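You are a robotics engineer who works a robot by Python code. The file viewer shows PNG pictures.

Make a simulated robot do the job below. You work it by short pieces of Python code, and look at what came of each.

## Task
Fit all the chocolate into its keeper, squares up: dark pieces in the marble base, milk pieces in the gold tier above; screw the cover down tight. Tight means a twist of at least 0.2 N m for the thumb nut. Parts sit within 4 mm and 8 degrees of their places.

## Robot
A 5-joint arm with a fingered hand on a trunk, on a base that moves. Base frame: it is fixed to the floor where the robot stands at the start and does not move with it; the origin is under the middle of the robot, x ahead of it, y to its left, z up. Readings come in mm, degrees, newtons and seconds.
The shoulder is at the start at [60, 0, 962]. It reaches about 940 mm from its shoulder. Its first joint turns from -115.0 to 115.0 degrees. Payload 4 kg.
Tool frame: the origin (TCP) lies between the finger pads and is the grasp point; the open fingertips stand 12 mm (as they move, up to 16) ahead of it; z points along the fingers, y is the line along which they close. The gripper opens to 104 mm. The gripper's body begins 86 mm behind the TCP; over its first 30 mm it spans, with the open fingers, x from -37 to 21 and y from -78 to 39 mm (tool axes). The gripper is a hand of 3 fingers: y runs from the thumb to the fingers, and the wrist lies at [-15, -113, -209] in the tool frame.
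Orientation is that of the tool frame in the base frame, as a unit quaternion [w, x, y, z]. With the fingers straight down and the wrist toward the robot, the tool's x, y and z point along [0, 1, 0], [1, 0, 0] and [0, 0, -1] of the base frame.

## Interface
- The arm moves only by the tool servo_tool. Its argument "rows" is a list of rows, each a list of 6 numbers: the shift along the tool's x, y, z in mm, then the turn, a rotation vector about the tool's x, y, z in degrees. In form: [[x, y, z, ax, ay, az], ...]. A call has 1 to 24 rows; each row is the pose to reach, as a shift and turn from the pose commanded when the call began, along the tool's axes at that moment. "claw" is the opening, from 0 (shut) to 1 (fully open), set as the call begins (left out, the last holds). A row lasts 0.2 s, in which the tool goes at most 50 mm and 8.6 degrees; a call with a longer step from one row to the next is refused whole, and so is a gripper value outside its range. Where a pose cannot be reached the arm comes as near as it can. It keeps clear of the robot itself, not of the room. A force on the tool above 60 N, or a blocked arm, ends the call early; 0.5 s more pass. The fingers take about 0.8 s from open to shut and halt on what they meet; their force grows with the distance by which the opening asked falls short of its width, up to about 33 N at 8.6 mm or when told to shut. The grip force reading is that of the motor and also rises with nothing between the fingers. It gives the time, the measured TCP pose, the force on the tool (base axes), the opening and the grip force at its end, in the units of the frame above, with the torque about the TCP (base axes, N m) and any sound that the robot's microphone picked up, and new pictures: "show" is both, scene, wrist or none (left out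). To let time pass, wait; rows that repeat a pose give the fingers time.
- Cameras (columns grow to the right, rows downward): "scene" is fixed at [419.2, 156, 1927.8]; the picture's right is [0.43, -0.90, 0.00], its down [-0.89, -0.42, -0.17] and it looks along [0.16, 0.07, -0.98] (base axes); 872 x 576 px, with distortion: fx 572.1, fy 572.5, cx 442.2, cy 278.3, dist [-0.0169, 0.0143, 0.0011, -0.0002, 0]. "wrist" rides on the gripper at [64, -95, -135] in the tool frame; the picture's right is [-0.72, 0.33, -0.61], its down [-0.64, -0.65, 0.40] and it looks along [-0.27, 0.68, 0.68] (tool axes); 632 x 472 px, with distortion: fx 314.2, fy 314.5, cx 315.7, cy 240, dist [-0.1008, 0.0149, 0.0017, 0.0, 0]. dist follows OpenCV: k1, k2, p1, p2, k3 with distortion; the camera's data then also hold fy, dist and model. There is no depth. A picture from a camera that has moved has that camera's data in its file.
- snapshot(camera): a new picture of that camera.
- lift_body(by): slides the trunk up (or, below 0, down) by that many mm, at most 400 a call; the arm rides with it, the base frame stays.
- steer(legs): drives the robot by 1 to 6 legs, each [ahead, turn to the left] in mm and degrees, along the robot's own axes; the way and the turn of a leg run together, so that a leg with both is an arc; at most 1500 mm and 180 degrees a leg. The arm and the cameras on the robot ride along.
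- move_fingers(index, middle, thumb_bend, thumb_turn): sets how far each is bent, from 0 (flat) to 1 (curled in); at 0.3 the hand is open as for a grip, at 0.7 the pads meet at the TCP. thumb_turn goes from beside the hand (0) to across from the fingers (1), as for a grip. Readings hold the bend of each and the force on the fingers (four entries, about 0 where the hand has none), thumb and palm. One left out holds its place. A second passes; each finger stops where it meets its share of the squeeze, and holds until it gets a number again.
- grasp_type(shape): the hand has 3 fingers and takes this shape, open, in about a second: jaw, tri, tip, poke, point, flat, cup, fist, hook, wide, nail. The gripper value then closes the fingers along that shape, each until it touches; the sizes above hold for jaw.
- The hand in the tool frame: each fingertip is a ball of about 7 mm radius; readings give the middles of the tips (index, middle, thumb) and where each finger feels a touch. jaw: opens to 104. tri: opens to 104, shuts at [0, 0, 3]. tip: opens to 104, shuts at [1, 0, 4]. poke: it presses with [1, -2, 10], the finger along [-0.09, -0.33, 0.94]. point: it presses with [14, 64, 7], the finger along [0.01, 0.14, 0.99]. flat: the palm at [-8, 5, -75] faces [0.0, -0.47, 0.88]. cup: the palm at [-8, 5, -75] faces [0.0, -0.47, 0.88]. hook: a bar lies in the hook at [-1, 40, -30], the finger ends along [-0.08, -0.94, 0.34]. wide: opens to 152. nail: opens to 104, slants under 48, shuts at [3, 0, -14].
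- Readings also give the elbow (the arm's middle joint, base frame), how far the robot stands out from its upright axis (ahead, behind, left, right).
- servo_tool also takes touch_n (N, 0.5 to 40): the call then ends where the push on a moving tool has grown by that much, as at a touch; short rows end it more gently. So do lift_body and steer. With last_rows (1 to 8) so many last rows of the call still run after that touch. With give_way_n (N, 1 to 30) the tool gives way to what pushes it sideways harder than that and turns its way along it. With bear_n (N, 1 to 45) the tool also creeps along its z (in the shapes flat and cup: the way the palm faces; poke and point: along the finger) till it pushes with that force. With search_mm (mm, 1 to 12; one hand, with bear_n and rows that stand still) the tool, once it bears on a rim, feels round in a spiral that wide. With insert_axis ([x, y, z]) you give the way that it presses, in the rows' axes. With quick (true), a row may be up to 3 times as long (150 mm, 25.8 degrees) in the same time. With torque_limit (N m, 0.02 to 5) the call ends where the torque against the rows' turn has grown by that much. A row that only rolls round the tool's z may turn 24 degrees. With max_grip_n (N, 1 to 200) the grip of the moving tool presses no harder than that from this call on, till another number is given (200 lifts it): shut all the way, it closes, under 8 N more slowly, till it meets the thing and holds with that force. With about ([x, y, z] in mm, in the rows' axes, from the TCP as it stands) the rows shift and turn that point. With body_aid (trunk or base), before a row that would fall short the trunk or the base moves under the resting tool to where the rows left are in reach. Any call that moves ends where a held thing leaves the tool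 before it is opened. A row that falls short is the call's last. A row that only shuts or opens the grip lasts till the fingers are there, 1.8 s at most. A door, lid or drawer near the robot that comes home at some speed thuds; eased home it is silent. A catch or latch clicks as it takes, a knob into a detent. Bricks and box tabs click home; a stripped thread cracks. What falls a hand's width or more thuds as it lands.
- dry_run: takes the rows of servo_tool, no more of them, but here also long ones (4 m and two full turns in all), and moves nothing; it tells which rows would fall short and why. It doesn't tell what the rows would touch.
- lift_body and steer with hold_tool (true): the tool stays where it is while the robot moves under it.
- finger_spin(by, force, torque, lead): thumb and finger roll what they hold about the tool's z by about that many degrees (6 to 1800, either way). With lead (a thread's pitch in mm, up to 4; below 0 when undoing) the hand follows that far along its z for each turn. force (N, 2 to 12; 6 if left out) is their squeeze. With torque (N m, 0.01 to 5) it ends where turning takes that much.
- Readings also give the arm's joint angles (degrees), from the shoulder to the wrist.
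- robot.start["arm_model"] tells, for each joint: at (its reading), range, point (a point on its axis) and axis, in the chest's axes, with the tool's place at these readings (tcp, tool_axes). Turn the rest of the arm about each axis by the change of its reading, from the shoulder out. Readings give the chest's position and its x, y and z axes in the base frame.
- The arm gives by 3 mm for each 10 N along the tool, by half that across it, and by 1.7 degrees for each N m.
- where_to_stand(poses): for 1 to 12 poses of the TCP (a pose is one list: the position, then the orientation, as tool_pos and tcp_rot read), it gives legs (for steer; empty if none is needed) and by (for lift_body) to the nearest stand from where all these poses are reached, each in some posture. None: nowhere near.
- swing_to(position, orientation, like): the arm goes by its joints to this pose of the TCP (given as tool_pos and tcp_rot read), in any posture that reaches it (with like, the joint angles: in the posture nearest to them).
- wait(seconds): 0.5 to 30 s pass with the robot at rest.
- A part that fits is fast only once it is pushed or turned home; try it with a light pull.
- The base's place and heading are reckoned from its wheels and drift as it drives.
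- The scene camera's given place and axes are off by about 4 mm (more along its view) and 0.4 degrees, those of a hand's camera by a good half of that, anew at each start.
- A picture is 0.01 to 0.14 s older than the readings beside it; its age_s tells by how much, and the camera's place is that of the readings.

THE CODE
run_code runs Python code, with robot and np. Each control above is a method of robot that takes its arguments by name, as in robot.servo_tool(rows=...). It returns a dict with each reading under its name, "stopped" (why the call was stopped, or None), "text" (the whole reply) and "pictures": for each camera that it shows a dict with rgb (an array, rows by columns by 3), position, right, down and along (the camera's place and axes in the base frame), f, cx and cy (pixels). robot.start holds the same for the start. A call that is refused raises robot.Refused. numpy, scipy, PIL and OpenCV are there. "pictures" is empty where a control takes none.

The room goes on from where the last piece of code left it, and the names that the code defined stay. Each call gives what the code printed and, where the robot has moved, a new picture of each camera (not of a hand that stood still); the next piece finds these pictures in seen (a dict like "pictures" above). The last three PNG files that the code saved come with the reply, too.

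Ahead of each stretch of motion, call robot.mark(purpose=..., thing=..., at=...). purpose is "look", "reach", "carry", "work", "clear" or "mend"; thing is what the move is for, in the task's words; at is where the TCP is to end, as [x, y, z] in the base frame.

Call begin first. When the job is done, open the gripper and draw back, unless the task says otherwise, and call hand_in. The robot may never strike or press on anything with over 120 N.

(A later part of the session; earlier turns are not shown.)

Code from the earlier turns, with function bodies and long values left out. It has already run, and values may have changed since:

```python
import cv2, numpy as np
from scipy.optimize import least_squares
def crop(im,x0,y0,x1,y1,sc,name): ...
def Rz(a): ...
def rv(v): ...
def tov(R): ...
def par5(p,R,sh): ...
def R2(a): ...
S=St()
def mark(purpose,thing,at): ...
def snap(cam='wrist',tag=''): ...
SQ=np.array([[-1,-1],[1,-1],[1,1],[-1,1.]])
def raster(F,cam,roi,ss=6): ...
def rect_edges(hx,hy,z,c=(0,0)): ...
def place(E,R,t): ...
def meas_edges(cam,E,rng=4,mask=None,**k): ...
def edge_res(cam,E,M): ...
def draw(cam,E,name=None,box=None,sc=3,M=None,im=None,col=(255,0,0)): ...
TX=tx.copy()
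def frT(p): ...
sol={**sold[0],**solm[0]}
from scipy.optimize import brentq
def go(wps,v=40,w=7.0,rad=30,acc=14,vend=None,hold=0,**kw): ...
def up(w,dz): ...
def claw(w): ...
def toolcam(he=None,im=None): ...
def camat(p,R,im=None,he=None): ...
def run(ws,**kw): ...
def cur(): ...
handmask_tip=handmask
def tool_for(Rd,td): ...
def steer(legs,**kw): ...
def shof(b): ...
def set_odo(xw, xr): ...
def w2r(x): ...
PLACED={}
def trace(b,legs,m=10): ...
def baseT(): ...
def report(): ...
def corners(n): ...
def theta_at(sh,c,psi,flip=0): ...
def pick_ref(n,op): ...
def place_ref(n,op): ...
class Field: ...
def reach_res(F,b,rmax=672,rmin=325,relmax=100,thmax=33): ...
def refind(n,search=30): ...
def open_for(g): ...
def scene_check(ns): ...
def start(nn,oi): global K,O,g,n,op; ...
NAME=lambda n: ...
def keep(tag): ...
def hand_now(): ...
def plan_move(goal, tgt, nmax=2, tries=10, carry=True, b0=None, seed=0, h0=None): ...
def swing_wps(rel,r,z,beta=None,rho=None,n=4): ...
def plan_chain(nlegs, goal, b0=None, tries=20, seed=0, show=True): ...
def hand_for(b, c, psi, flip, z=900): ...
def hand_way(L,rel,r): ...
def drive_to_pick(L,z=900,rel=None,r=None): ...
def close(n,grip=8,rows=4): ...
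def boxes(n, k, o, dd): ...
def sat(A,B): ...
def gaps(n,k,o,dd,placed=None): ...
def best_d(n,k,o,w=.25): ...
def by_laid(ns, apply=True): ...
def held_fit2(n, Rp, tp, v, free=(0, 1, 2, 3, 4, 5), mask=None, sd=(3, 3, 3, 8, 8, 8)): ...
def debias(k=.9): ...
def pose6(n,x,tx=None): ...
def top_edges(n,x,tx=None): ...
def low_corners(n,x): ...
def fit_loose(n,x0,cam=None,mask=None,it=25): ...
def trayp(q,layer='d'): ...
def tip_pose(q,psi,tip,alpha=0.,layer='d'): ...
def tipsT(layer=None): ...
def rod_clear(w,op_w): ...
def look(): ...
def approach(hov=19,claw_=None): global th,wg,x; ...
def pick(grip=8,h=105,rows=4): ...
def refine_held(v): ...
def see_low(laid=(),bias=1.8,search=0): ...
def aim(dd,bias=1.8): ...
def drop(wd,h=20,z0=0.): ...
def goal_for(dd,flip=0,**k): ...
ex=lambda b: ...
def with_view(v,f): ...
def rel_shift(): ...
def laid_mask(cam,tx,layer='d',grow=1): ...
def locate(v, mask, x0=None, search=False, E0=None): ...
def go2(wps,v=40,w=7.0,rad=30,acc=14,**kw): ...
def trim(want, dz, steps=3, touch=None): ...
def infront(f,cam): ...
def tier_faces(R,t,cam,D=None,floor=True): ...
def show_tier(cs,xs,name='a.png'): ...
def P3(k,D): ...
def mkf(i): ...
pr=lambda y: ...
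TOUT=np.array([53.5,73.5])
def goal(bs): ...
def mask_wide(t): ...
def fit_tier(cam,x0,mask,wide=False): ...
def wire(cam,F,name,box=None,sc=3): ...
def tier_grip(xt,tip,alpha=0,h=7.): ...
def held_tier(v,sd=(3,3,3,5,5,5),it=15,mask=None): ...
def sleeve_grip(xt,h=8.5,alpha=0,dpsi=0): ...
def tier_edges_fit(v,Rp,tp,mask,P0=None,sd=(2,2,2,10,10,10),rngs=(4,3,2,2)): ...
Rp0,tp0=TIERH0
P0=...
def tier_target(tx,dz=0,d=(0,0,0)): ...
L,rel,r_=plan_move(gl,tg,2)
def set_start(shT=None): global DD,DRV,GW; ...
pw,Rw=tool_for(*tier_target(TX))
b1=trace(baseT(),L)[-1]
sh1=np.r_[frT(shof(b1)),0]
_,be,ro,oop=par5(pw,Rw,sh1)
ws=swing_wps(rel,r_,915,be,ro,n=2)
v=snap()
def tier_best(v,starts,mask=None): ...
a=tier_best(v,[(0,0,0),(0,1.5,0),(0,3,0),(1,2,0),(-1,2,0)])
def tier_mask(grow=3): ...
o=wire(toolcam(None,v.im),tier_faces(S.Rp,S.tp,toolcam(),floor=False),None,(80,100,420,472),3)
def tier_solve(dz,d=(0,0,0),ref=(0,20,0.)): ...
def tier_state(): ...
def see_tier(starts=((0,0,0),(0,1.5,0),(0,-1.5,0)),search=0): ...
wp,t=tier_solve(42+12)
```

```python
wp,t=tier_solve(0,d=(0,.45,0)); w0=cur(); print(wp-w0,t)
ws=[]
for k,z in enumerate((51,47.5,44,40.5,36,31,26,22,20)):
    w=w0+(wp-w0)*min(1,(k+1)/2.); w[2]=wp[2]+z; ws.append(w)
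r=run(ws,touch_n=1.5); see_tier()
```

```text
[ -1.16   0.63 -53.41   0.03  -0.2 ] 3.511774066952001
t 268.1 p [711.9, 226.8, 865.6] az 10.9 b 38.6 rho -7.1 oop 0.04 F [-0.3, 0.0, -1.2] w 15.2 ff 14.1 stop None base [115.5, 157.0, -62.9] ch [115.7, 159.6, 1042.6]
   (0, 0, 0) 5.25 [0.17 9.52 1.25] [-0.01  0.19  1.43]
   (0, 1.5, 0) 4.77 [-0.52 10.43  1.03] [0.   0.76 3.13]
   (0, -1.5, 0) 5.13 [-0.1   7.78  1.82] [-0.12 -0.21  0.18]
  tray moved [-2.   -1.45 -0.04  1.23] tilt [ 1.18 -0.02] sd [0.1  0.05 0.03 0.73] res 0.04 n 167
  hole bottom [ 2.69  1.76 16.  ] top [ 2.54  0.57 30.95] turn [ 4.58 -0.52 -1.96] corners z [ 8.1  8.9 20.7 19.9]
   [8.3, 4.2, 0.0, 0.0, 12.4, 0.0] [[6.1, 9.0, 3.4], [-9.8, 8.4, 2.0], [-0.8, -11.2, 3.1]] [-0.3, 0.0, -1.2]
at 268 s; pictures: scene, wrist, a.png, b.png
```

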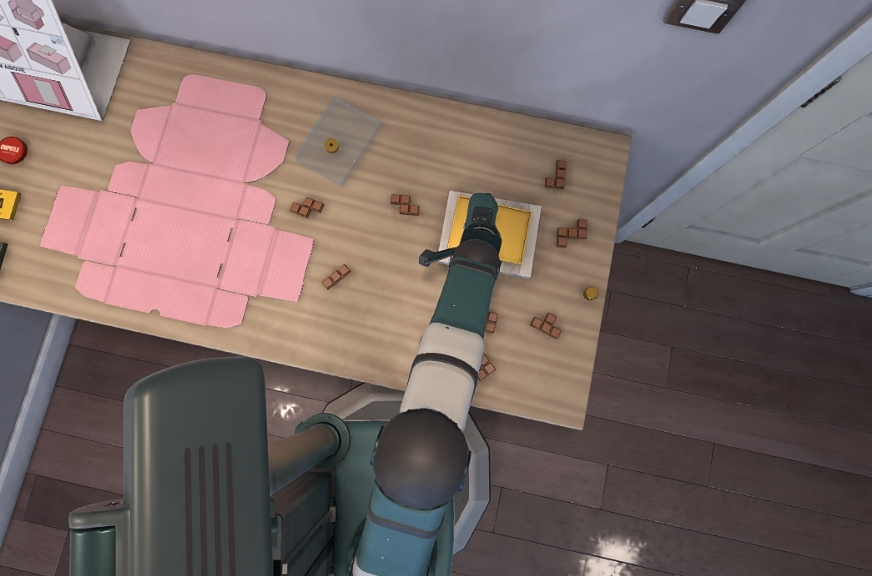

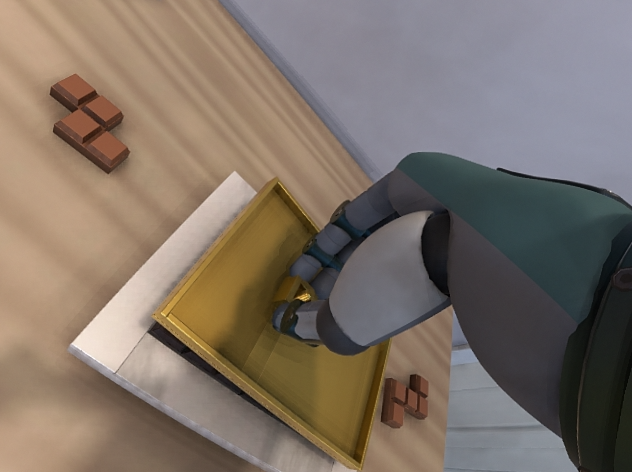

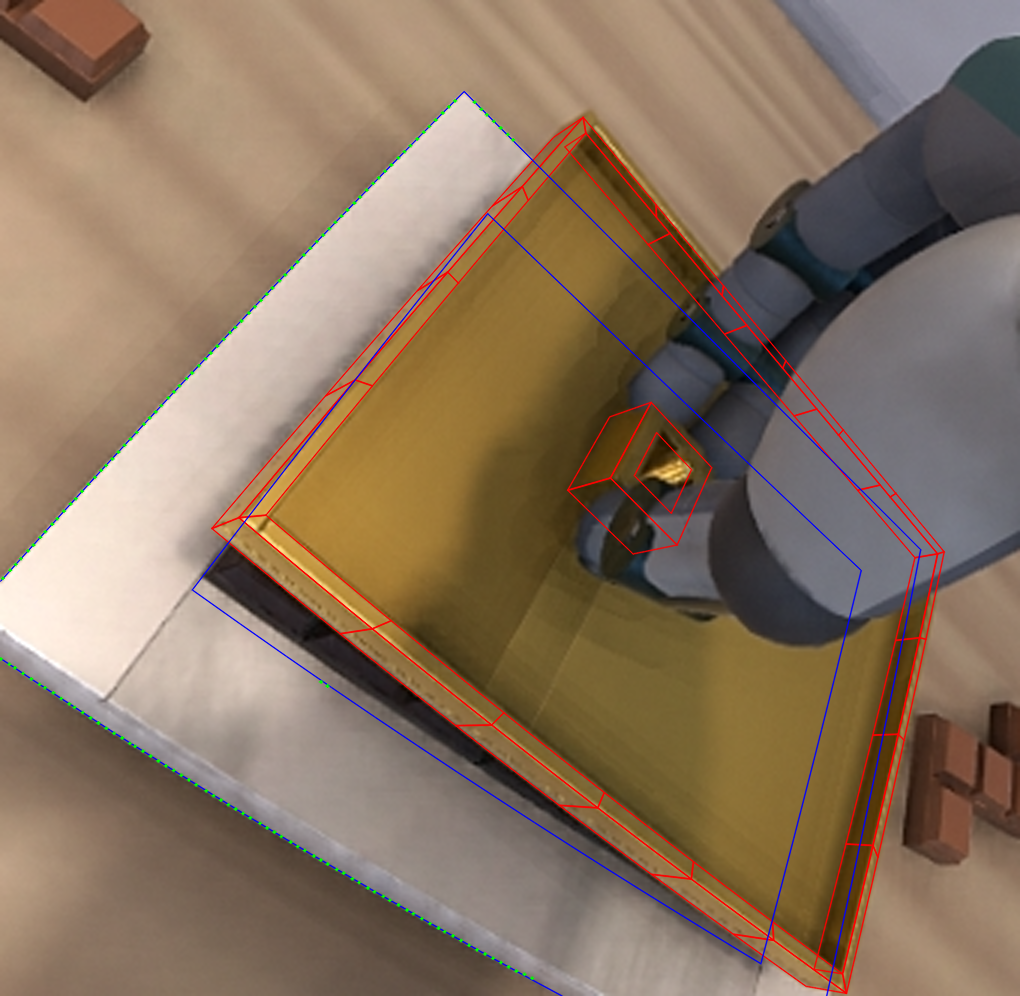

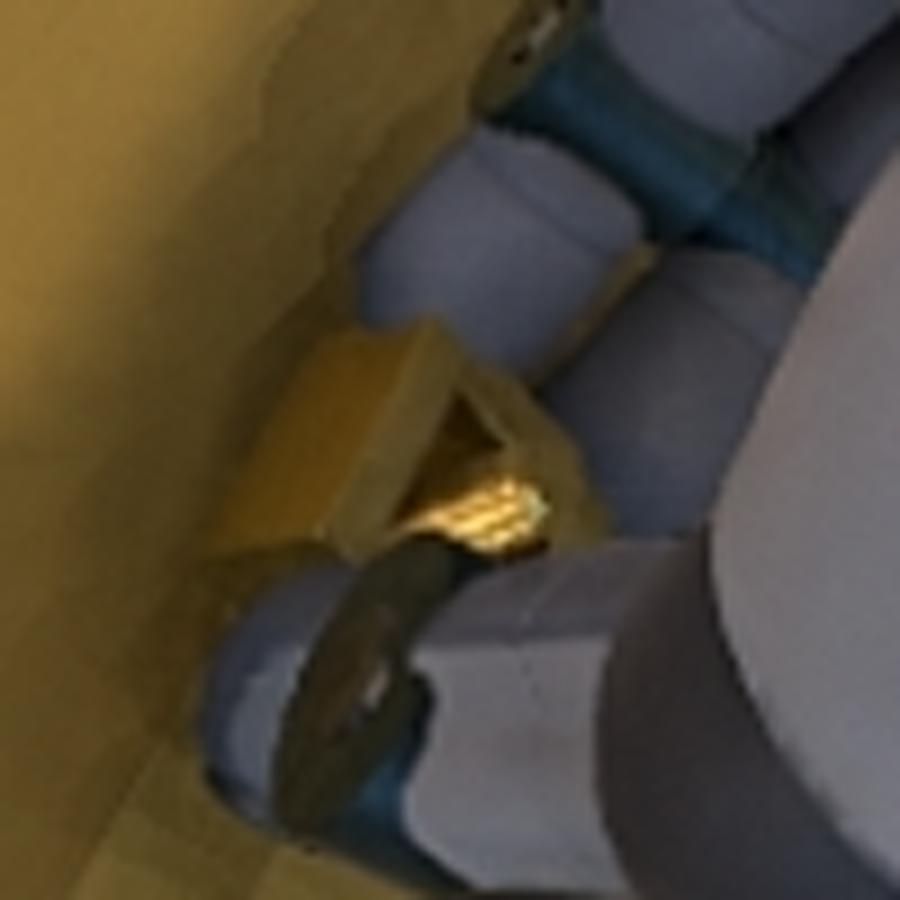

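```python
v=S.v; txp=S.tx.copy(); txp[:4]-=[-2,-1.45,-.04,1.23]; set_odo(TX,txp); S.tx=txp
def tier_multi(v,N=14,seed=0,sr=(1,1.5,1.5),st=(.4,.6,.8),mask=None):
    rs=np.random.RandomState(seed); R0_,t0_=S.Rp.copy(),S.tp.copy(); P0=t0_+R0_@[0,20,13.]; out=[]; mask=handmask_tip(v.rd['fingertips']) if mask is None else mask
    for k in range(N):
        Q=rv(rs.randn(3)*sr*(k>0)); S.Rp,S.tp=Q@R0_,Q@(t0_-P0)+P0+rs.randn(3)*st*(k>0); out.append(held_tier(v,mask=mask,sd=(1,1,1,5,5,5),it=10))
    out.sort(key=lambda a:a[4])
    for a in out[:5]: print('  %.2f'%a[4],tov(a[0]@Rp0.T),a[1]+a[0]@[0,20,13.]-(tp0+Rp0@[0,20,13.]))
    S.Rp,S.tp=out[0][:2]
S.Rp=rv([-.4,9.3,1.5])@Rp0; S.tp=tp0+Rp0@[0,20,13.]+[0,.5,1.2]-S.Rp@[0,20,13.]
tier_multi(v)
S.m=handmask_tip(S.r['fingertips'])&tier_mask(); tx,S.c2=locate(v,S.m,search=4); tier_state()
o=wire(toolcam(None,v.im),tier_faces(S.Rp,S.tp,toolcam(),floor=False),None,(60,140,420,472),3); draw(S.cam0,S.E,'a.png',(60,140,420,472),3,S.M,im=o,col=(0,0,255))
```

```text
4.68 [-1.35 11.06  0.86] [0.17 0.31 1.36]
  4.69 [-1.27 11.2   0.84] [0.19 0.26 1.25]
  4.69 [-1.23 11.16  0.84] [0.21 0.24 1.2 ]
  4.70 [-1.23 11.21  0.83] [0.22 0.23 1.14]
  4.70 [-1.29 11.11  0.85] [0.2  0.33 1.33]
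  tray moved [-2.   -1.45 -0.04  1.23] tilt [ 1.19 -0.02] sd [0.1  0.05 0.03 0.73] res 0.04 n 167
  hole bottom [ 2.39  2.21 17.76] top [ 2.02  0.86 32.69] turn [ 5.2  -1.35 -1.75] corners z [ 8.1 10.4 23.8 21.4]
at 268 s; pictures: a.png
```

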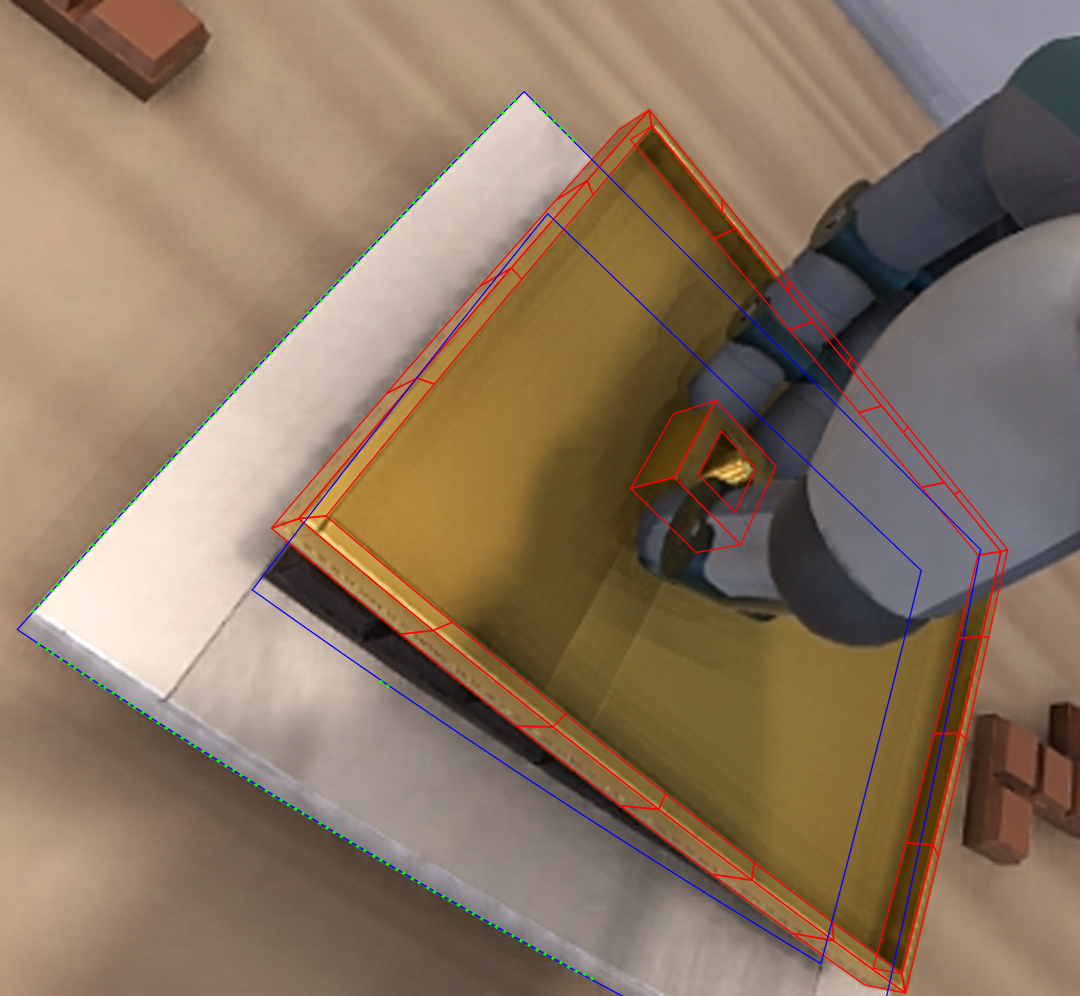

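```python
HM=25.7
def sil_edges(cam,x,hb=None,both=False):
    hb=HM if hb is None else hb; cl=R2(-x[2])@(cam.t[:2]-x[:2]); out=[]
    for (a,b),(a2,b2),nn,h in zip(rect_edges(TX[6],TX[7],0),rect_edges(TX[6],TX[7],-hb),[(0,-1),(1,0),(0,1),(-1,0)],[TX[7],TX[6],TX[7],TX[6]]):
        k=cl@nn-h
        if k>0:
            out.append((a2,b2))
            if both and k>25: out.append((a,b))
        else: out.append((a,b))
    return out
def locate_sil(v,mask,x0=None,inner=True,rngs=(4,3,2,2),apply=True):
    cam=camat(S.p,S.R,v.im); x0=w2r(TX[:4]) if x0 is None else x0[:4]
    E0=sil_edges(cam,x0)+(rect_edges(TX[4],TX[5],0) if inner else [])
    E=lambda y:place(E0,rv([y[4],y[5],0])@Rz(y[2]),np.array([y[0],y[1],y[3]])); y0=np.r_[x0,0,0]; y=y0.copy()
    for rng in rngs:
        m=mask&laid_mask(cam,np.r_[y[:4],TX[4:]],grow=0)
        M=meas_edges(cam,E(y),rng,mask=m,step=3); o=least_squares(lambda y:np.r_[edge_res(cam,E(y),M),(y-y0)/np.array([20,20,3,2,.1,.1])*.3],y,loss='cauchy',f_scale=.25 if rng<3 else 1.); y=o.x
    S.M=M; S.E=E(y); S.cam0=cam; sd=np.sqrt(np.diag(np.linalg.inv(o.jac.T@o.jac)))*.3; tx=np.r_[y[:4],TX[4:]]
    print('  tray moved',y[:4]-w2r(TX[:4]),'tilt',y[4:],'sd',sd[:4],'res %.2f n %d'%(np.median(abs(o.fun)),len(o.fun)))
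    if apply: set_odo(TX,tx); S.tx=tx
    return tx
set_odo(TX,txp); S.tx=txp; tier_state(); locate_sil(v,S.m); tier_state()
o=wire(toolcam(None,v.im),tier_faces(S.Rp,S.tp,toolcam(),floor=False),None,(60,140,420,472),3); o=draw(S.cam0,S.E+place(rect_edges(TX[6],TX[7],0),Rz(S.tx[2]),np.r_[S.tx[:2],S.tx[3]]),'a.png',(60,140,420,472),3,S.M,im=o,col=(0,0,255))
rod=[(trayp((0,20,25)),trayp((0,20,54)))]; draw(S.cam0,rod,'b.png',(250,240,350,340),9)
```

```text
hole bottom [ 0.07  1.41 18.99] top [-0.31  0.05 33.92] turn [ 5.2  -1.35 -1.79] corners z [ 9.3 11.7 25.  22.7]
  tray moved [ 1.64 -0.32 -0.05 -2.75] tilt [ 1.18 -0.46] sd [0.07 0.04 0.03 0.44] res 0.04 n 176
  hole bottom [-1.42  2.19 21.74] top [-1.79  0.84 36.68] turn [ 5.2  -1.35 -1.74] corners z [12.1 14.4 27.8 25.4]
at 268 s; pictures: a.png, b.png
```

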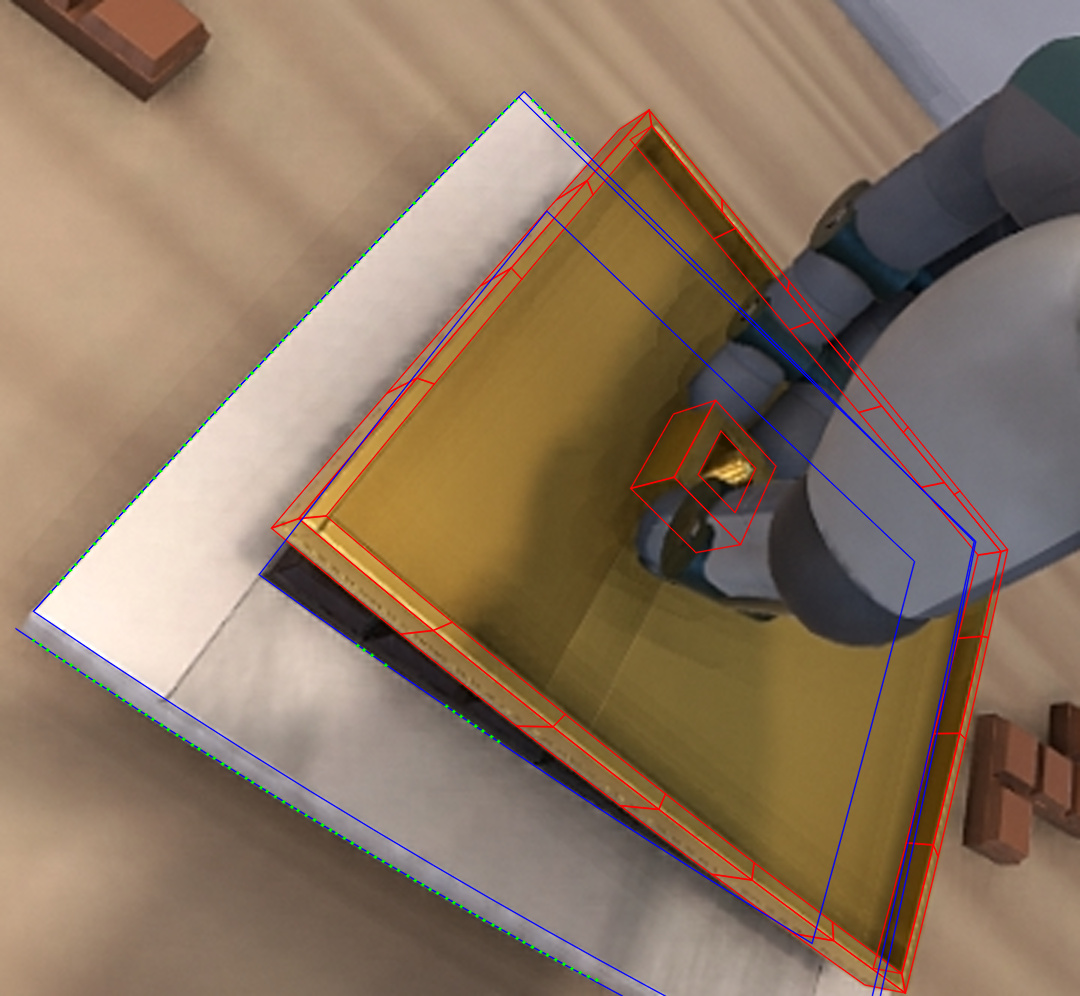

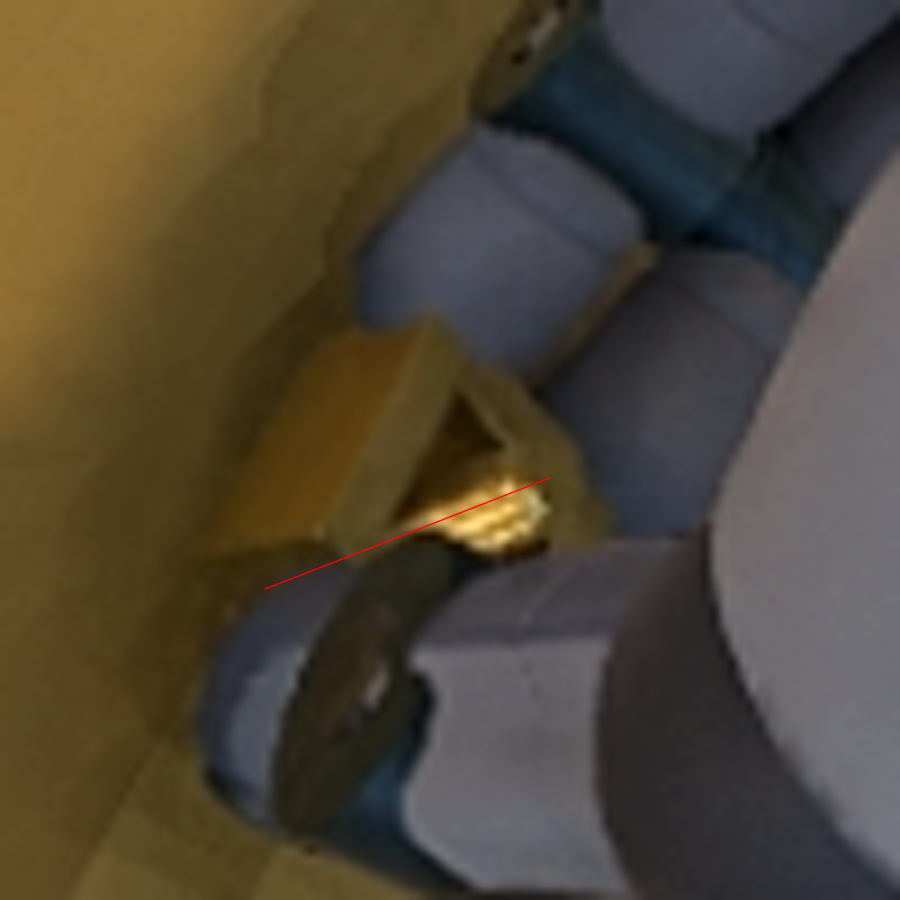

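```python
set_odo(TX,txp); S.tx=txp; cam=camat(S.p,S.R,v.im)
for yw in (-4,-2,0,2,4): wp,t=tier_solve(0,d=(0,0,yw)); print(yw,round(t,2),wp-cur())
a_=np.radians(np.arange(0,361,30)); ring=lambda z,r:[(trayp((r*np.cos(p),20+r*np.sin(p),z)),trayp((r*np.cos(q),20+r*np.sin(q),z))) for p,q in zip(a_[:-1],a_[1:])]
draw(cam,ring(54,2.8)+ring(46,2.8),'b.png',(280,275,325,320),20)
draw(cam,place(rect_edges(TX[6],TX[7],0)+rect_edges(TX[6],TX[7],-HM)+rect_edges(TX[4],TX[5],0),Rz(S.tx[2]),np.r_[S.tx[:2],S.tx[3]]),'a.png',(60,140,420,472),3)
```

```text
-4 6.68 [  0.88  -1.71 -18.99  -1.44   2.28]
-2 5.29 [  0.67  -1.3  -19.    -1.12   0.01]
0 3.89 [  0.47  -0.89 -19.03  -0.86  -2.26]
2 2.48 [  0.27  -0.48 -19.08  -0.69  -4.55]
4 1.07 [  0.08  -0.08 -19.13  -0.59  -6.84]
at 268 s; pictures: b.png, a.png
```

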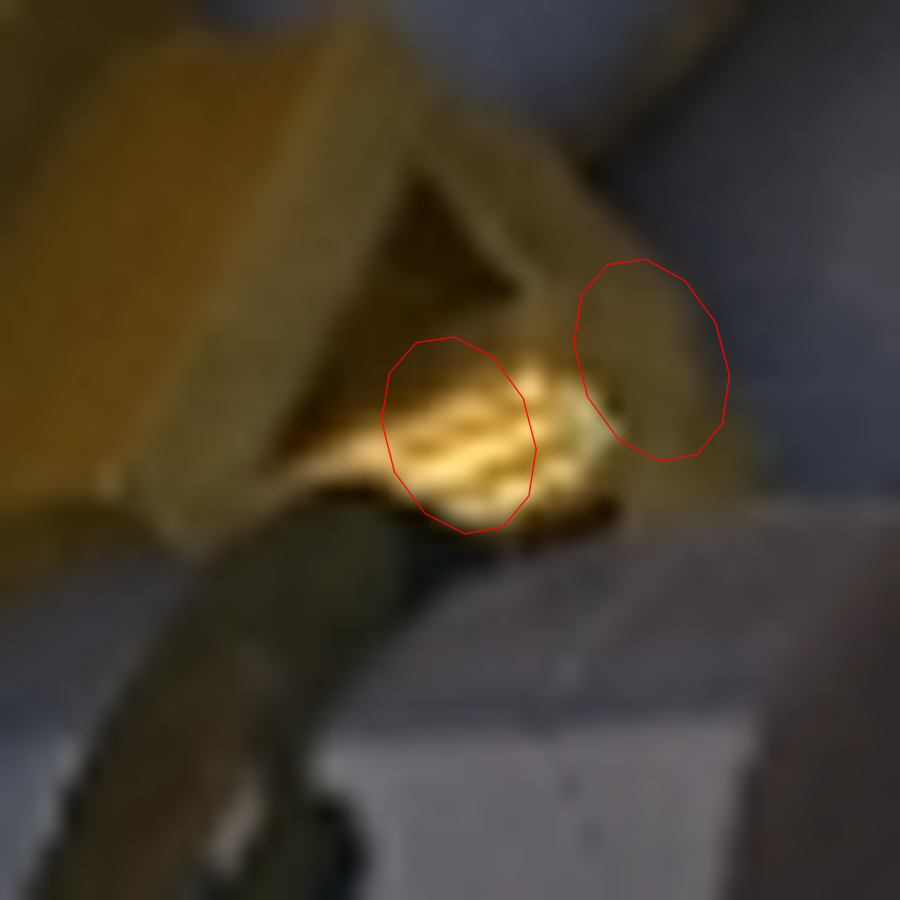

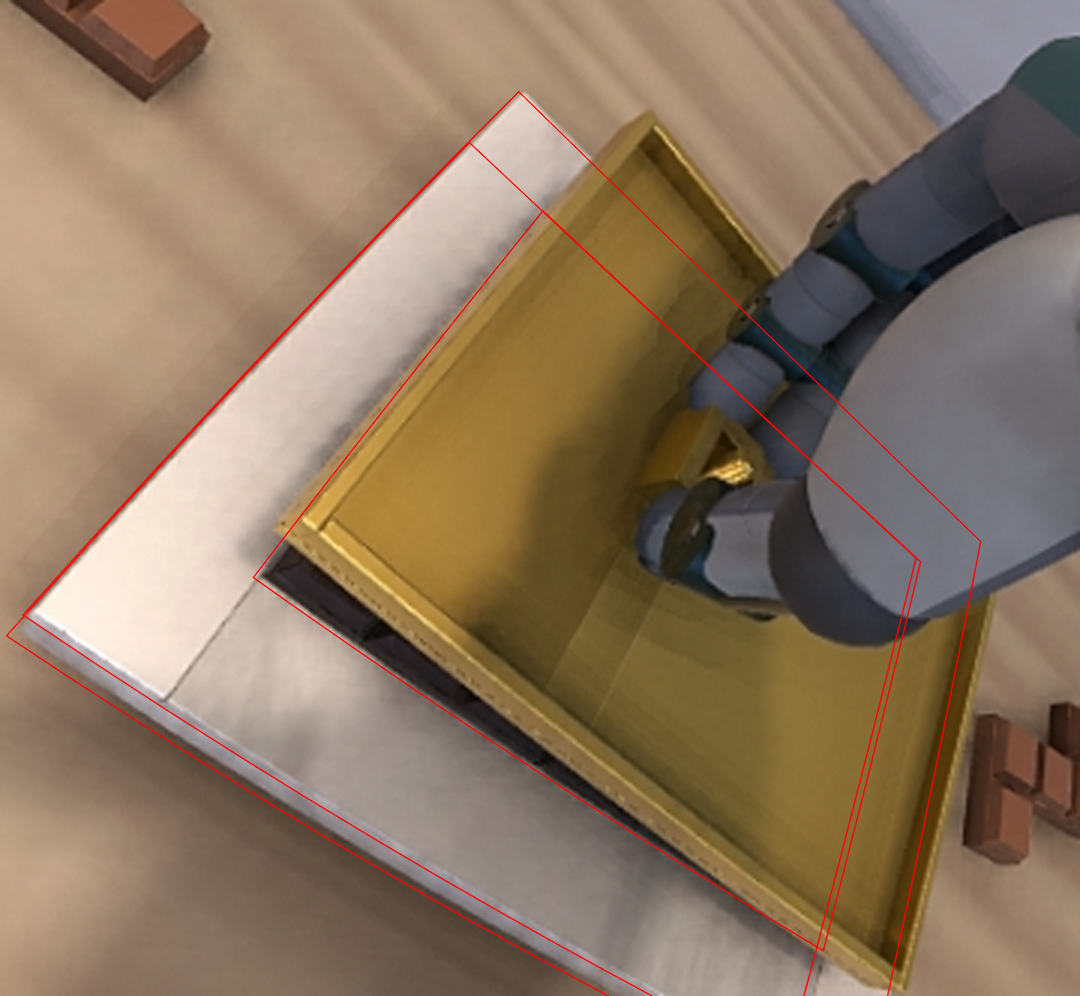

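```python
wp,t=tier_solve(0,d=(.3,.2,1.0)); w0=cur(); print(wp-w0,t)
ws=[]
for k,z in enumerate((18.5,17.5,16,14.5,13,11,8.5,6,4,2,.5,-.5)):
    w=w0+(wp-w0)*min(1,(k+1)/3.); w[2]=wp[2]+z; ws.append(w)
r=run(ws,touch_n=3.0); tier_state(); v=snap(); S.v=v; tier_multi(v,N=10,sr=(1,2,1)); tier_state()
o=wire(toolcam(None,v.im),tier_faces(S.Rp,S.tp,toolcam(),floor=False),None,(60,140,420,472),3); draw(camat(S.p,S.R,v.im),place(rect_edges(TX[6],TX[7],0)+rect_edges(TX[6],TX[7],-HM),Rz(S.tx[2]),np.r_[S.tx[:2],S.tx[3]]),'a.png',(60,140,420,472),3,im=o,col=(0,0,255)); crop(v.im,250,240,350,340,9,'b.png'); print(S.r['finger forces'],S.r['force'])
```

```text
[  0.6   -0.41 -19.05  -0.77  -3.38] 3.199509003985348
t 270.8 p [712.0, 227.3, 848.3] az 11.2 b 37.8 rho -10.4 oop -0.06 F [-0.6, 1.2, -1.1] w 15.2 ff 14.1 stop None base [115.5, 157.0, -62.9] ch [115.7, 159.7, 1042.6]
  hole bottom [0.07 1.22 1.76] top [ 0.03  0.38 16.73] turn [ 3.19 -0.19  1.01] corners z [-3.6 -3.3  4.9  4.5]
  4.82 [-1.1   8.54  0.64] [0.25 0.33 1.12]
  4.87 [-3.06  9.99  0.33] [0.14 1.95 5.06]
  4.91 [-0.39  7.8   0.77] [0.12 0.77 2.94]
  4.95 [-1.75  9.04  0.5 ] [0.2 0.9 2.4]
  4.95 [-2.51 10.38  0.39] [0.26 1.63 4.51]
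  hole bottom [0.04 0.75 1.97] top [ 0.04  0.57 16.97] turn [0.67 0.   1.18] corners z [0.9 0.9 2.6 2.6]
[7.9, 4.2, 0.0, 0.1, 12.6, 0.1] [-0.6, 1.2, -1.1]
at 271 s; pictures: scene, wrist, a.png, b.png
```

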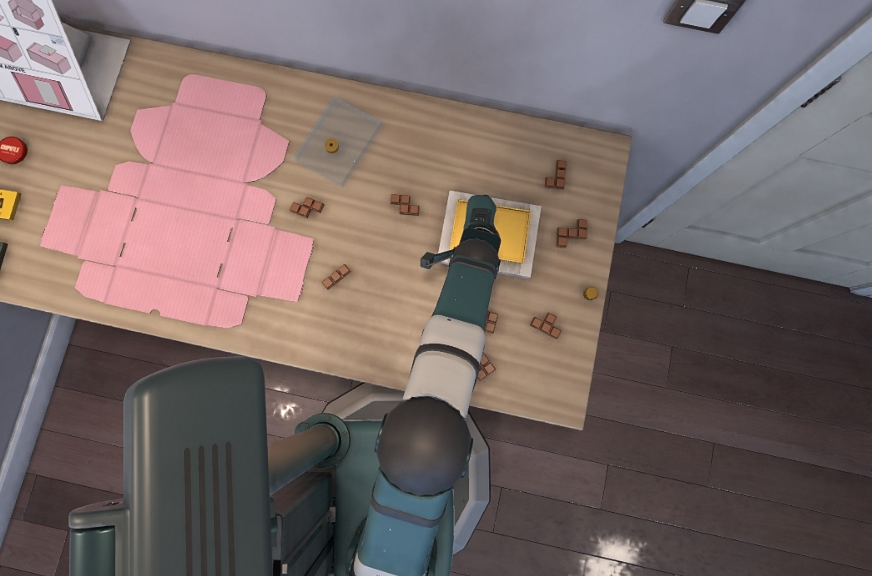

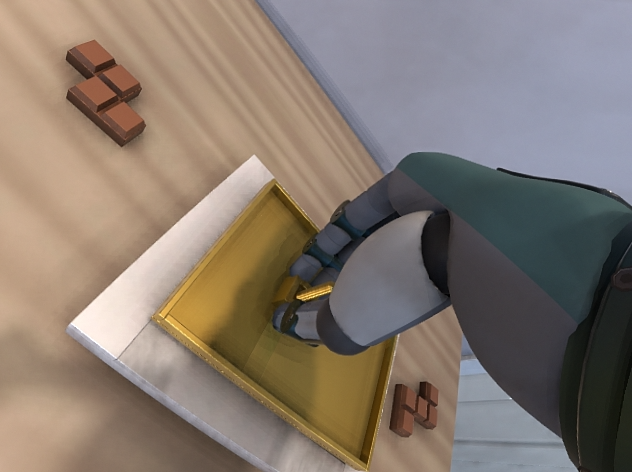

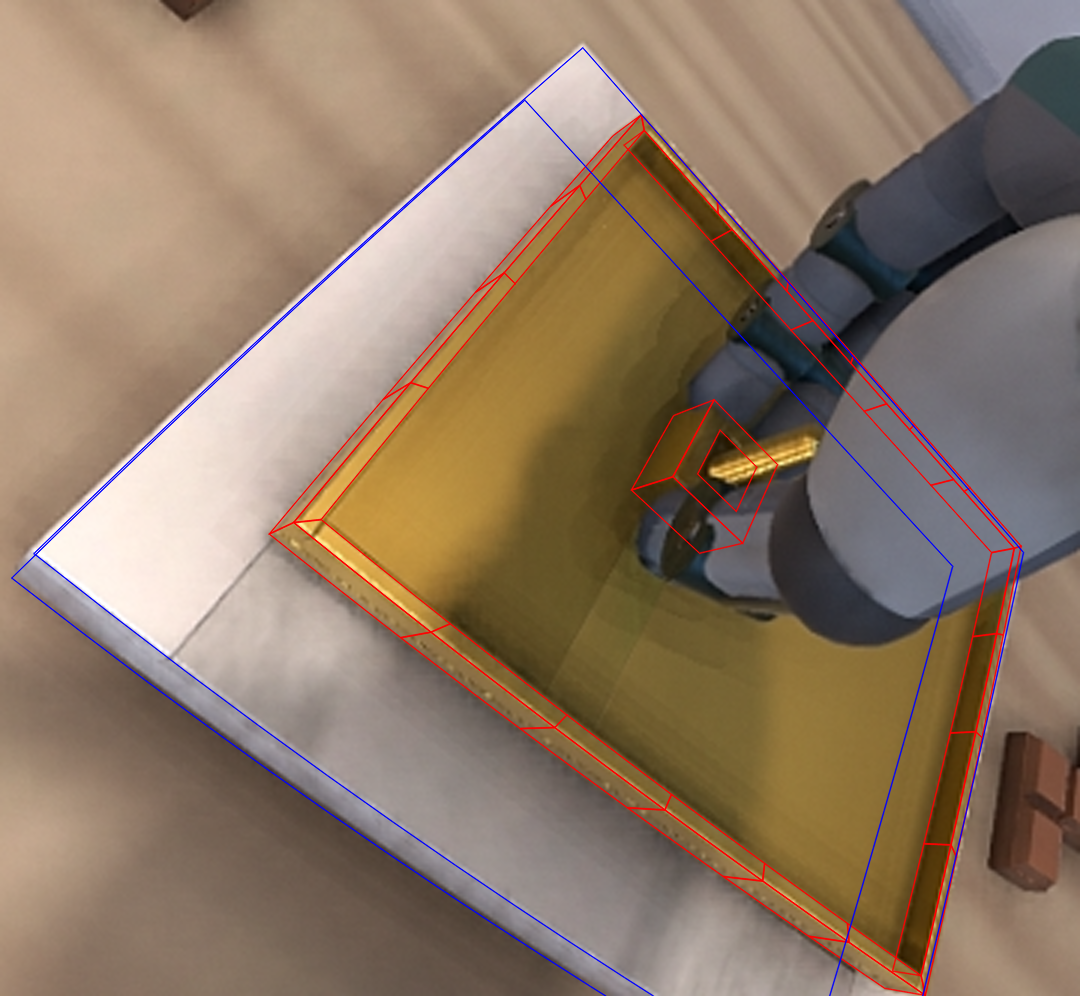

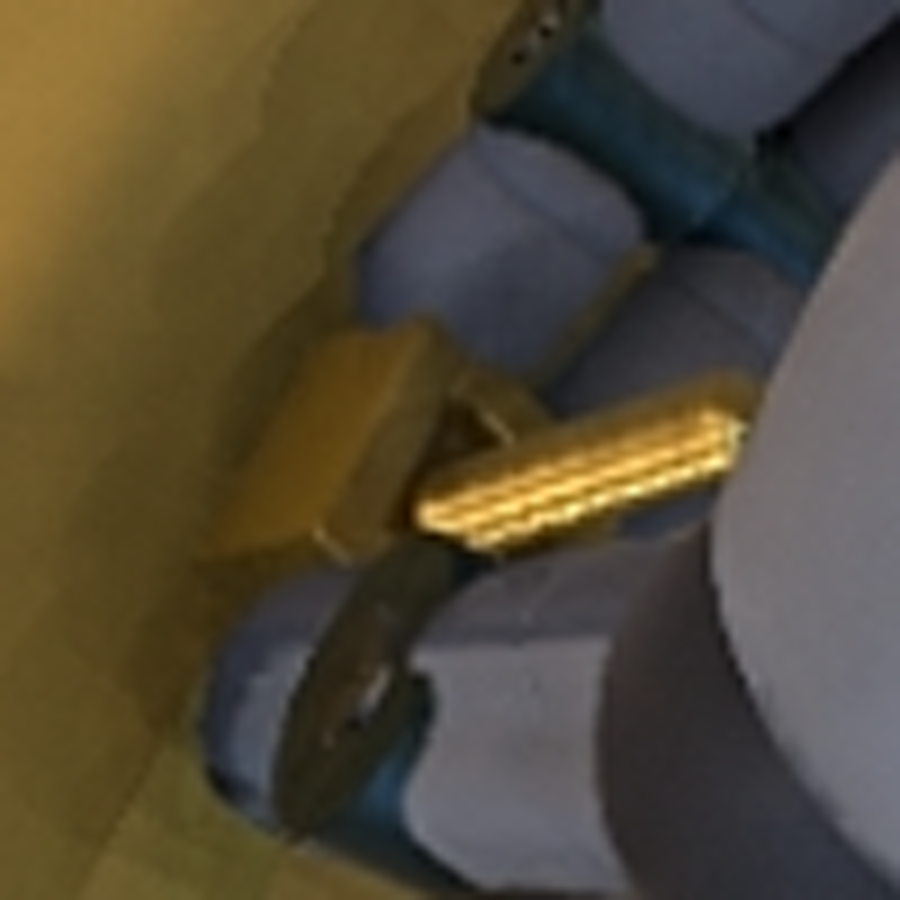

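```python
S.m=handmask_tip(S.r['fingertips'])&tier_mask(); txs=locate_sil(v,S.m,inner=False,apply=False); print(txs[:4]-S.tx[:4])
wp,t=tier_solve(0,d=(0,.2,txs[2]-S.tx[2])); w0=cur(); print(wp-w0,t)
ws=[]
for k,z in enumerate((1.6,.8,0,-.8,-1.6,-2.4)):
    w=w0+(wp-w0)*min(1,(k+1)/2.); w[2]=wp[2]+z; ws.append(w)
r=run(ws,touch_n=2.5); tier_state(); v=snap(); S.v=v; tier_multi(v,N=8,sr=(.7,1,.7),st=(.3,.3,.5)); tier_state(); S.m=handmask_tip(S.r['fingertips'])&tier_mask(); txs=locate_sil(v,S.m,inner=False,apply=False); print(S.r['finger forces'],S.r['force'])
```

```text
tray moved [ 0.42  0.94  0.09 -0.73] tilt [0.74 0.  ] sd [0.05 0.04 0.03 0.55] res 0.04 n 169
[ 0.42  0.94  0.09 -0.73]
[ 0.2  -0.77 -1.94  0.04  1.2 ] 1.446332577877704
t 272.2 p [712.3, 226.3, 847.3] az 11.0 b 38.0 rho -8.9 oop -0.17 F [-0.4, 1.2, -0.8] w 14.7 ff 13.6 stop stopped in row 5: the force on the tool changed by as much as was asked; the commanded pose now lies on the row's line, as far along as the tool got base [115.5, 156.9, -62.9] ch [115.7, 159.6, 1042.5]
time_s: 272.2
tool_pos: [712.3, 226.3, 847.3]
tcp_rot: [0.043, 0.587, 0.808, -0.024]
force: [-0.4, 1.2, -0.8]
torque: [0.01, -0.03, 0.05]
width: 14.7
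finger_force: 13.6
shape: jaw
bend: [0.66, 0.66, 0.64, 1.0]
finger forces: [7.3, 4.3, 0.0, 0.0, 12.0, 0.0]
fingertips: [[6.0, 13.2, 3.7], [-10.4, 12.5, 3.0], [0.2, -15.8, 2.9]]
touch: [[6.4, 9.1, 4.2], [-10.4, 8.3, 3.4], [0.4, -10.4, 3.8]]
joint angles: [-73.9, 32.5, 0.0, 108.5, 0.0, 0.9, -9.0]
elbow: [353.9, 148.0, 1308.7]
joints allow a turn about the tool's z of: [0.0, 0.0]
trunk travel left (down, up): [-555.0, 435.0]
robot x, y, heading: [115.5, 156.9, -62.9]
stands out: [286.0, 286.0, 615.0, 326.0]
chest position: [115.7, 159.6, 1042.5]
chest axes: [[0.4552, -0.8904, 0.0], [0.8904, 0.4552, -0.0003], [0.0002, 0.0001, 1.0]]
stopped in row 5: the force on the tool changed by as much as was asked; the commanded pose now lies on the row's line, as far along as the tool got
  hole bottom [ 0.08 -0.04  0.93] top [-0.01 -0.42 15.93] turn [ 1.45 -0.35 -0.2 ] corners z [-1.8 -1.1  2.6  2. ]
  4.81 [-0.74  6.9   0.76] [0.37 0.57 1.2 ]
  4.82 [-0.68  6.96  0.73] [0.4  0.54 1.12]
  4.95 [-1.37  7.34  0.63] [0.32 1.21 2.62]
  4.99 [-1.11  7.62  0.55] [0.34 1.02 2.27]
  4.99 [-1.33  7.4   0.6 ] [0.35 1.14 2.5 ]
  hole bottom [ 0.25 -0.3   0.84] top [ 0.24 -0.25 15.84] turn [-0.19 -0.02 -0.36] corners z [1.1 1.2 0.7 0.6]
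  tray moved [ 0.72  0.14 -0.14 -0.75] tilt [0.81 0.  ] sd [0.05 0.03 0.03 0.54] res 0.04 n 170
[7.3, 4.3, 0.0, 0.0, 12.0, 0.0] [-0.4, 1.2, -0.8]
at 272 s; pictures: scene, wrist
```

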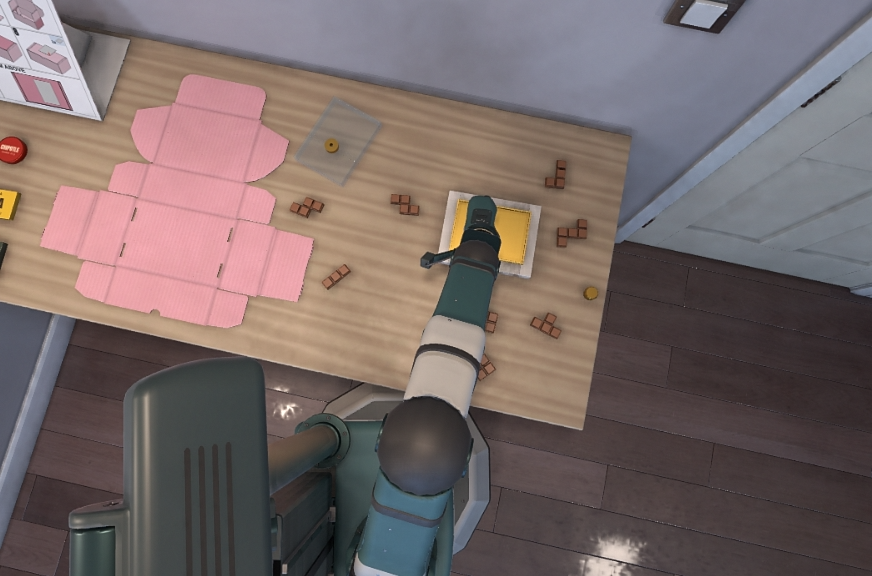

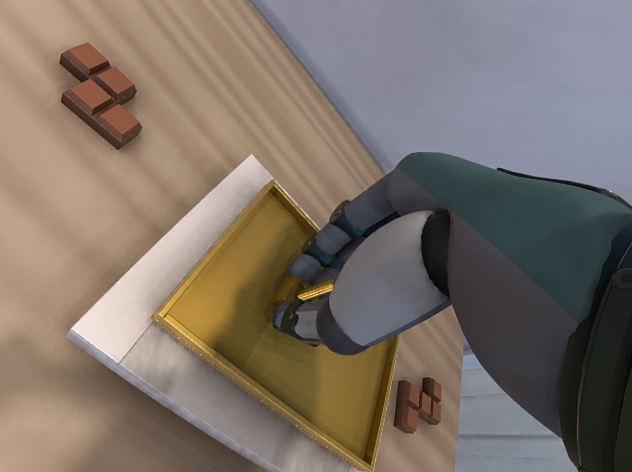

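```python
w0=cur(); mark('clear','gold tier',up(w0,62))
run([w0,up(w0,.7),up(w0,4),up(w0,14),up(w0,34),up(w0,53),up(w0,62)],claw=claw(36))
v=snap(); S.v=v; cam=camat(S.p,S.R,v.im); m_=handmask_tip(S.r['fingertips']); xt0=np.r_[S.tx[:3],S.tx[3]-6.7+12]; xt,c=fit_tier(cam,xt0,m_); print(xt-xt0,c)
L_=raster(tier_faces(Rz(xt[2]),np.r_[xt[:2],xt[3]],cam),cam,(0,0,632,472),1)>0; S.m=m_&~(cv2.dilate(L_.astype(np.uint8),np.ones((7,7),np.uint8))>0)
txs=locate_sil(v,S.m,inner=False,apply=False); print('tier in marble',(xt[:2]-txs[:2])@R2(txs[2]),xt[2]-txs[2],xt[3]-txs[3])
o=wire(cam,tier_faces(Rz(xt[2]),np.r_[xt[:2],xt[3]],cam,floor=False),None,(40,170,400,472),3); draw(S.cam0,S.E,'a.png',(40,170,400,472),3,S.M,im=o,col=(0,0,255))
```

```text
t 274.9 p [712.9, 226.2, 909.8] az 11.0 b 38.2 rho -9.1 oop -0.03 F [-0.8, -0.1, 0.1] w 35.5 ff 0.1 stop None base [115.5, 157.0, -62.9] ch [115.6, 159.6, 1042.6]
[ 1.26 -0.49 -0.2   0.69] 4.826817326614749
  tray moved [ 1.7  -0.09 -0.02  0.4 ] tilt [0.04 0.01] sd [0.04 0.03 0.03 0.25] res 0.05 n 154
tier in marble [-0.54 -0.25] -0.17624811022727016 5.595480542135988
at 275 s; pictures: scene, wrist, a.png
```

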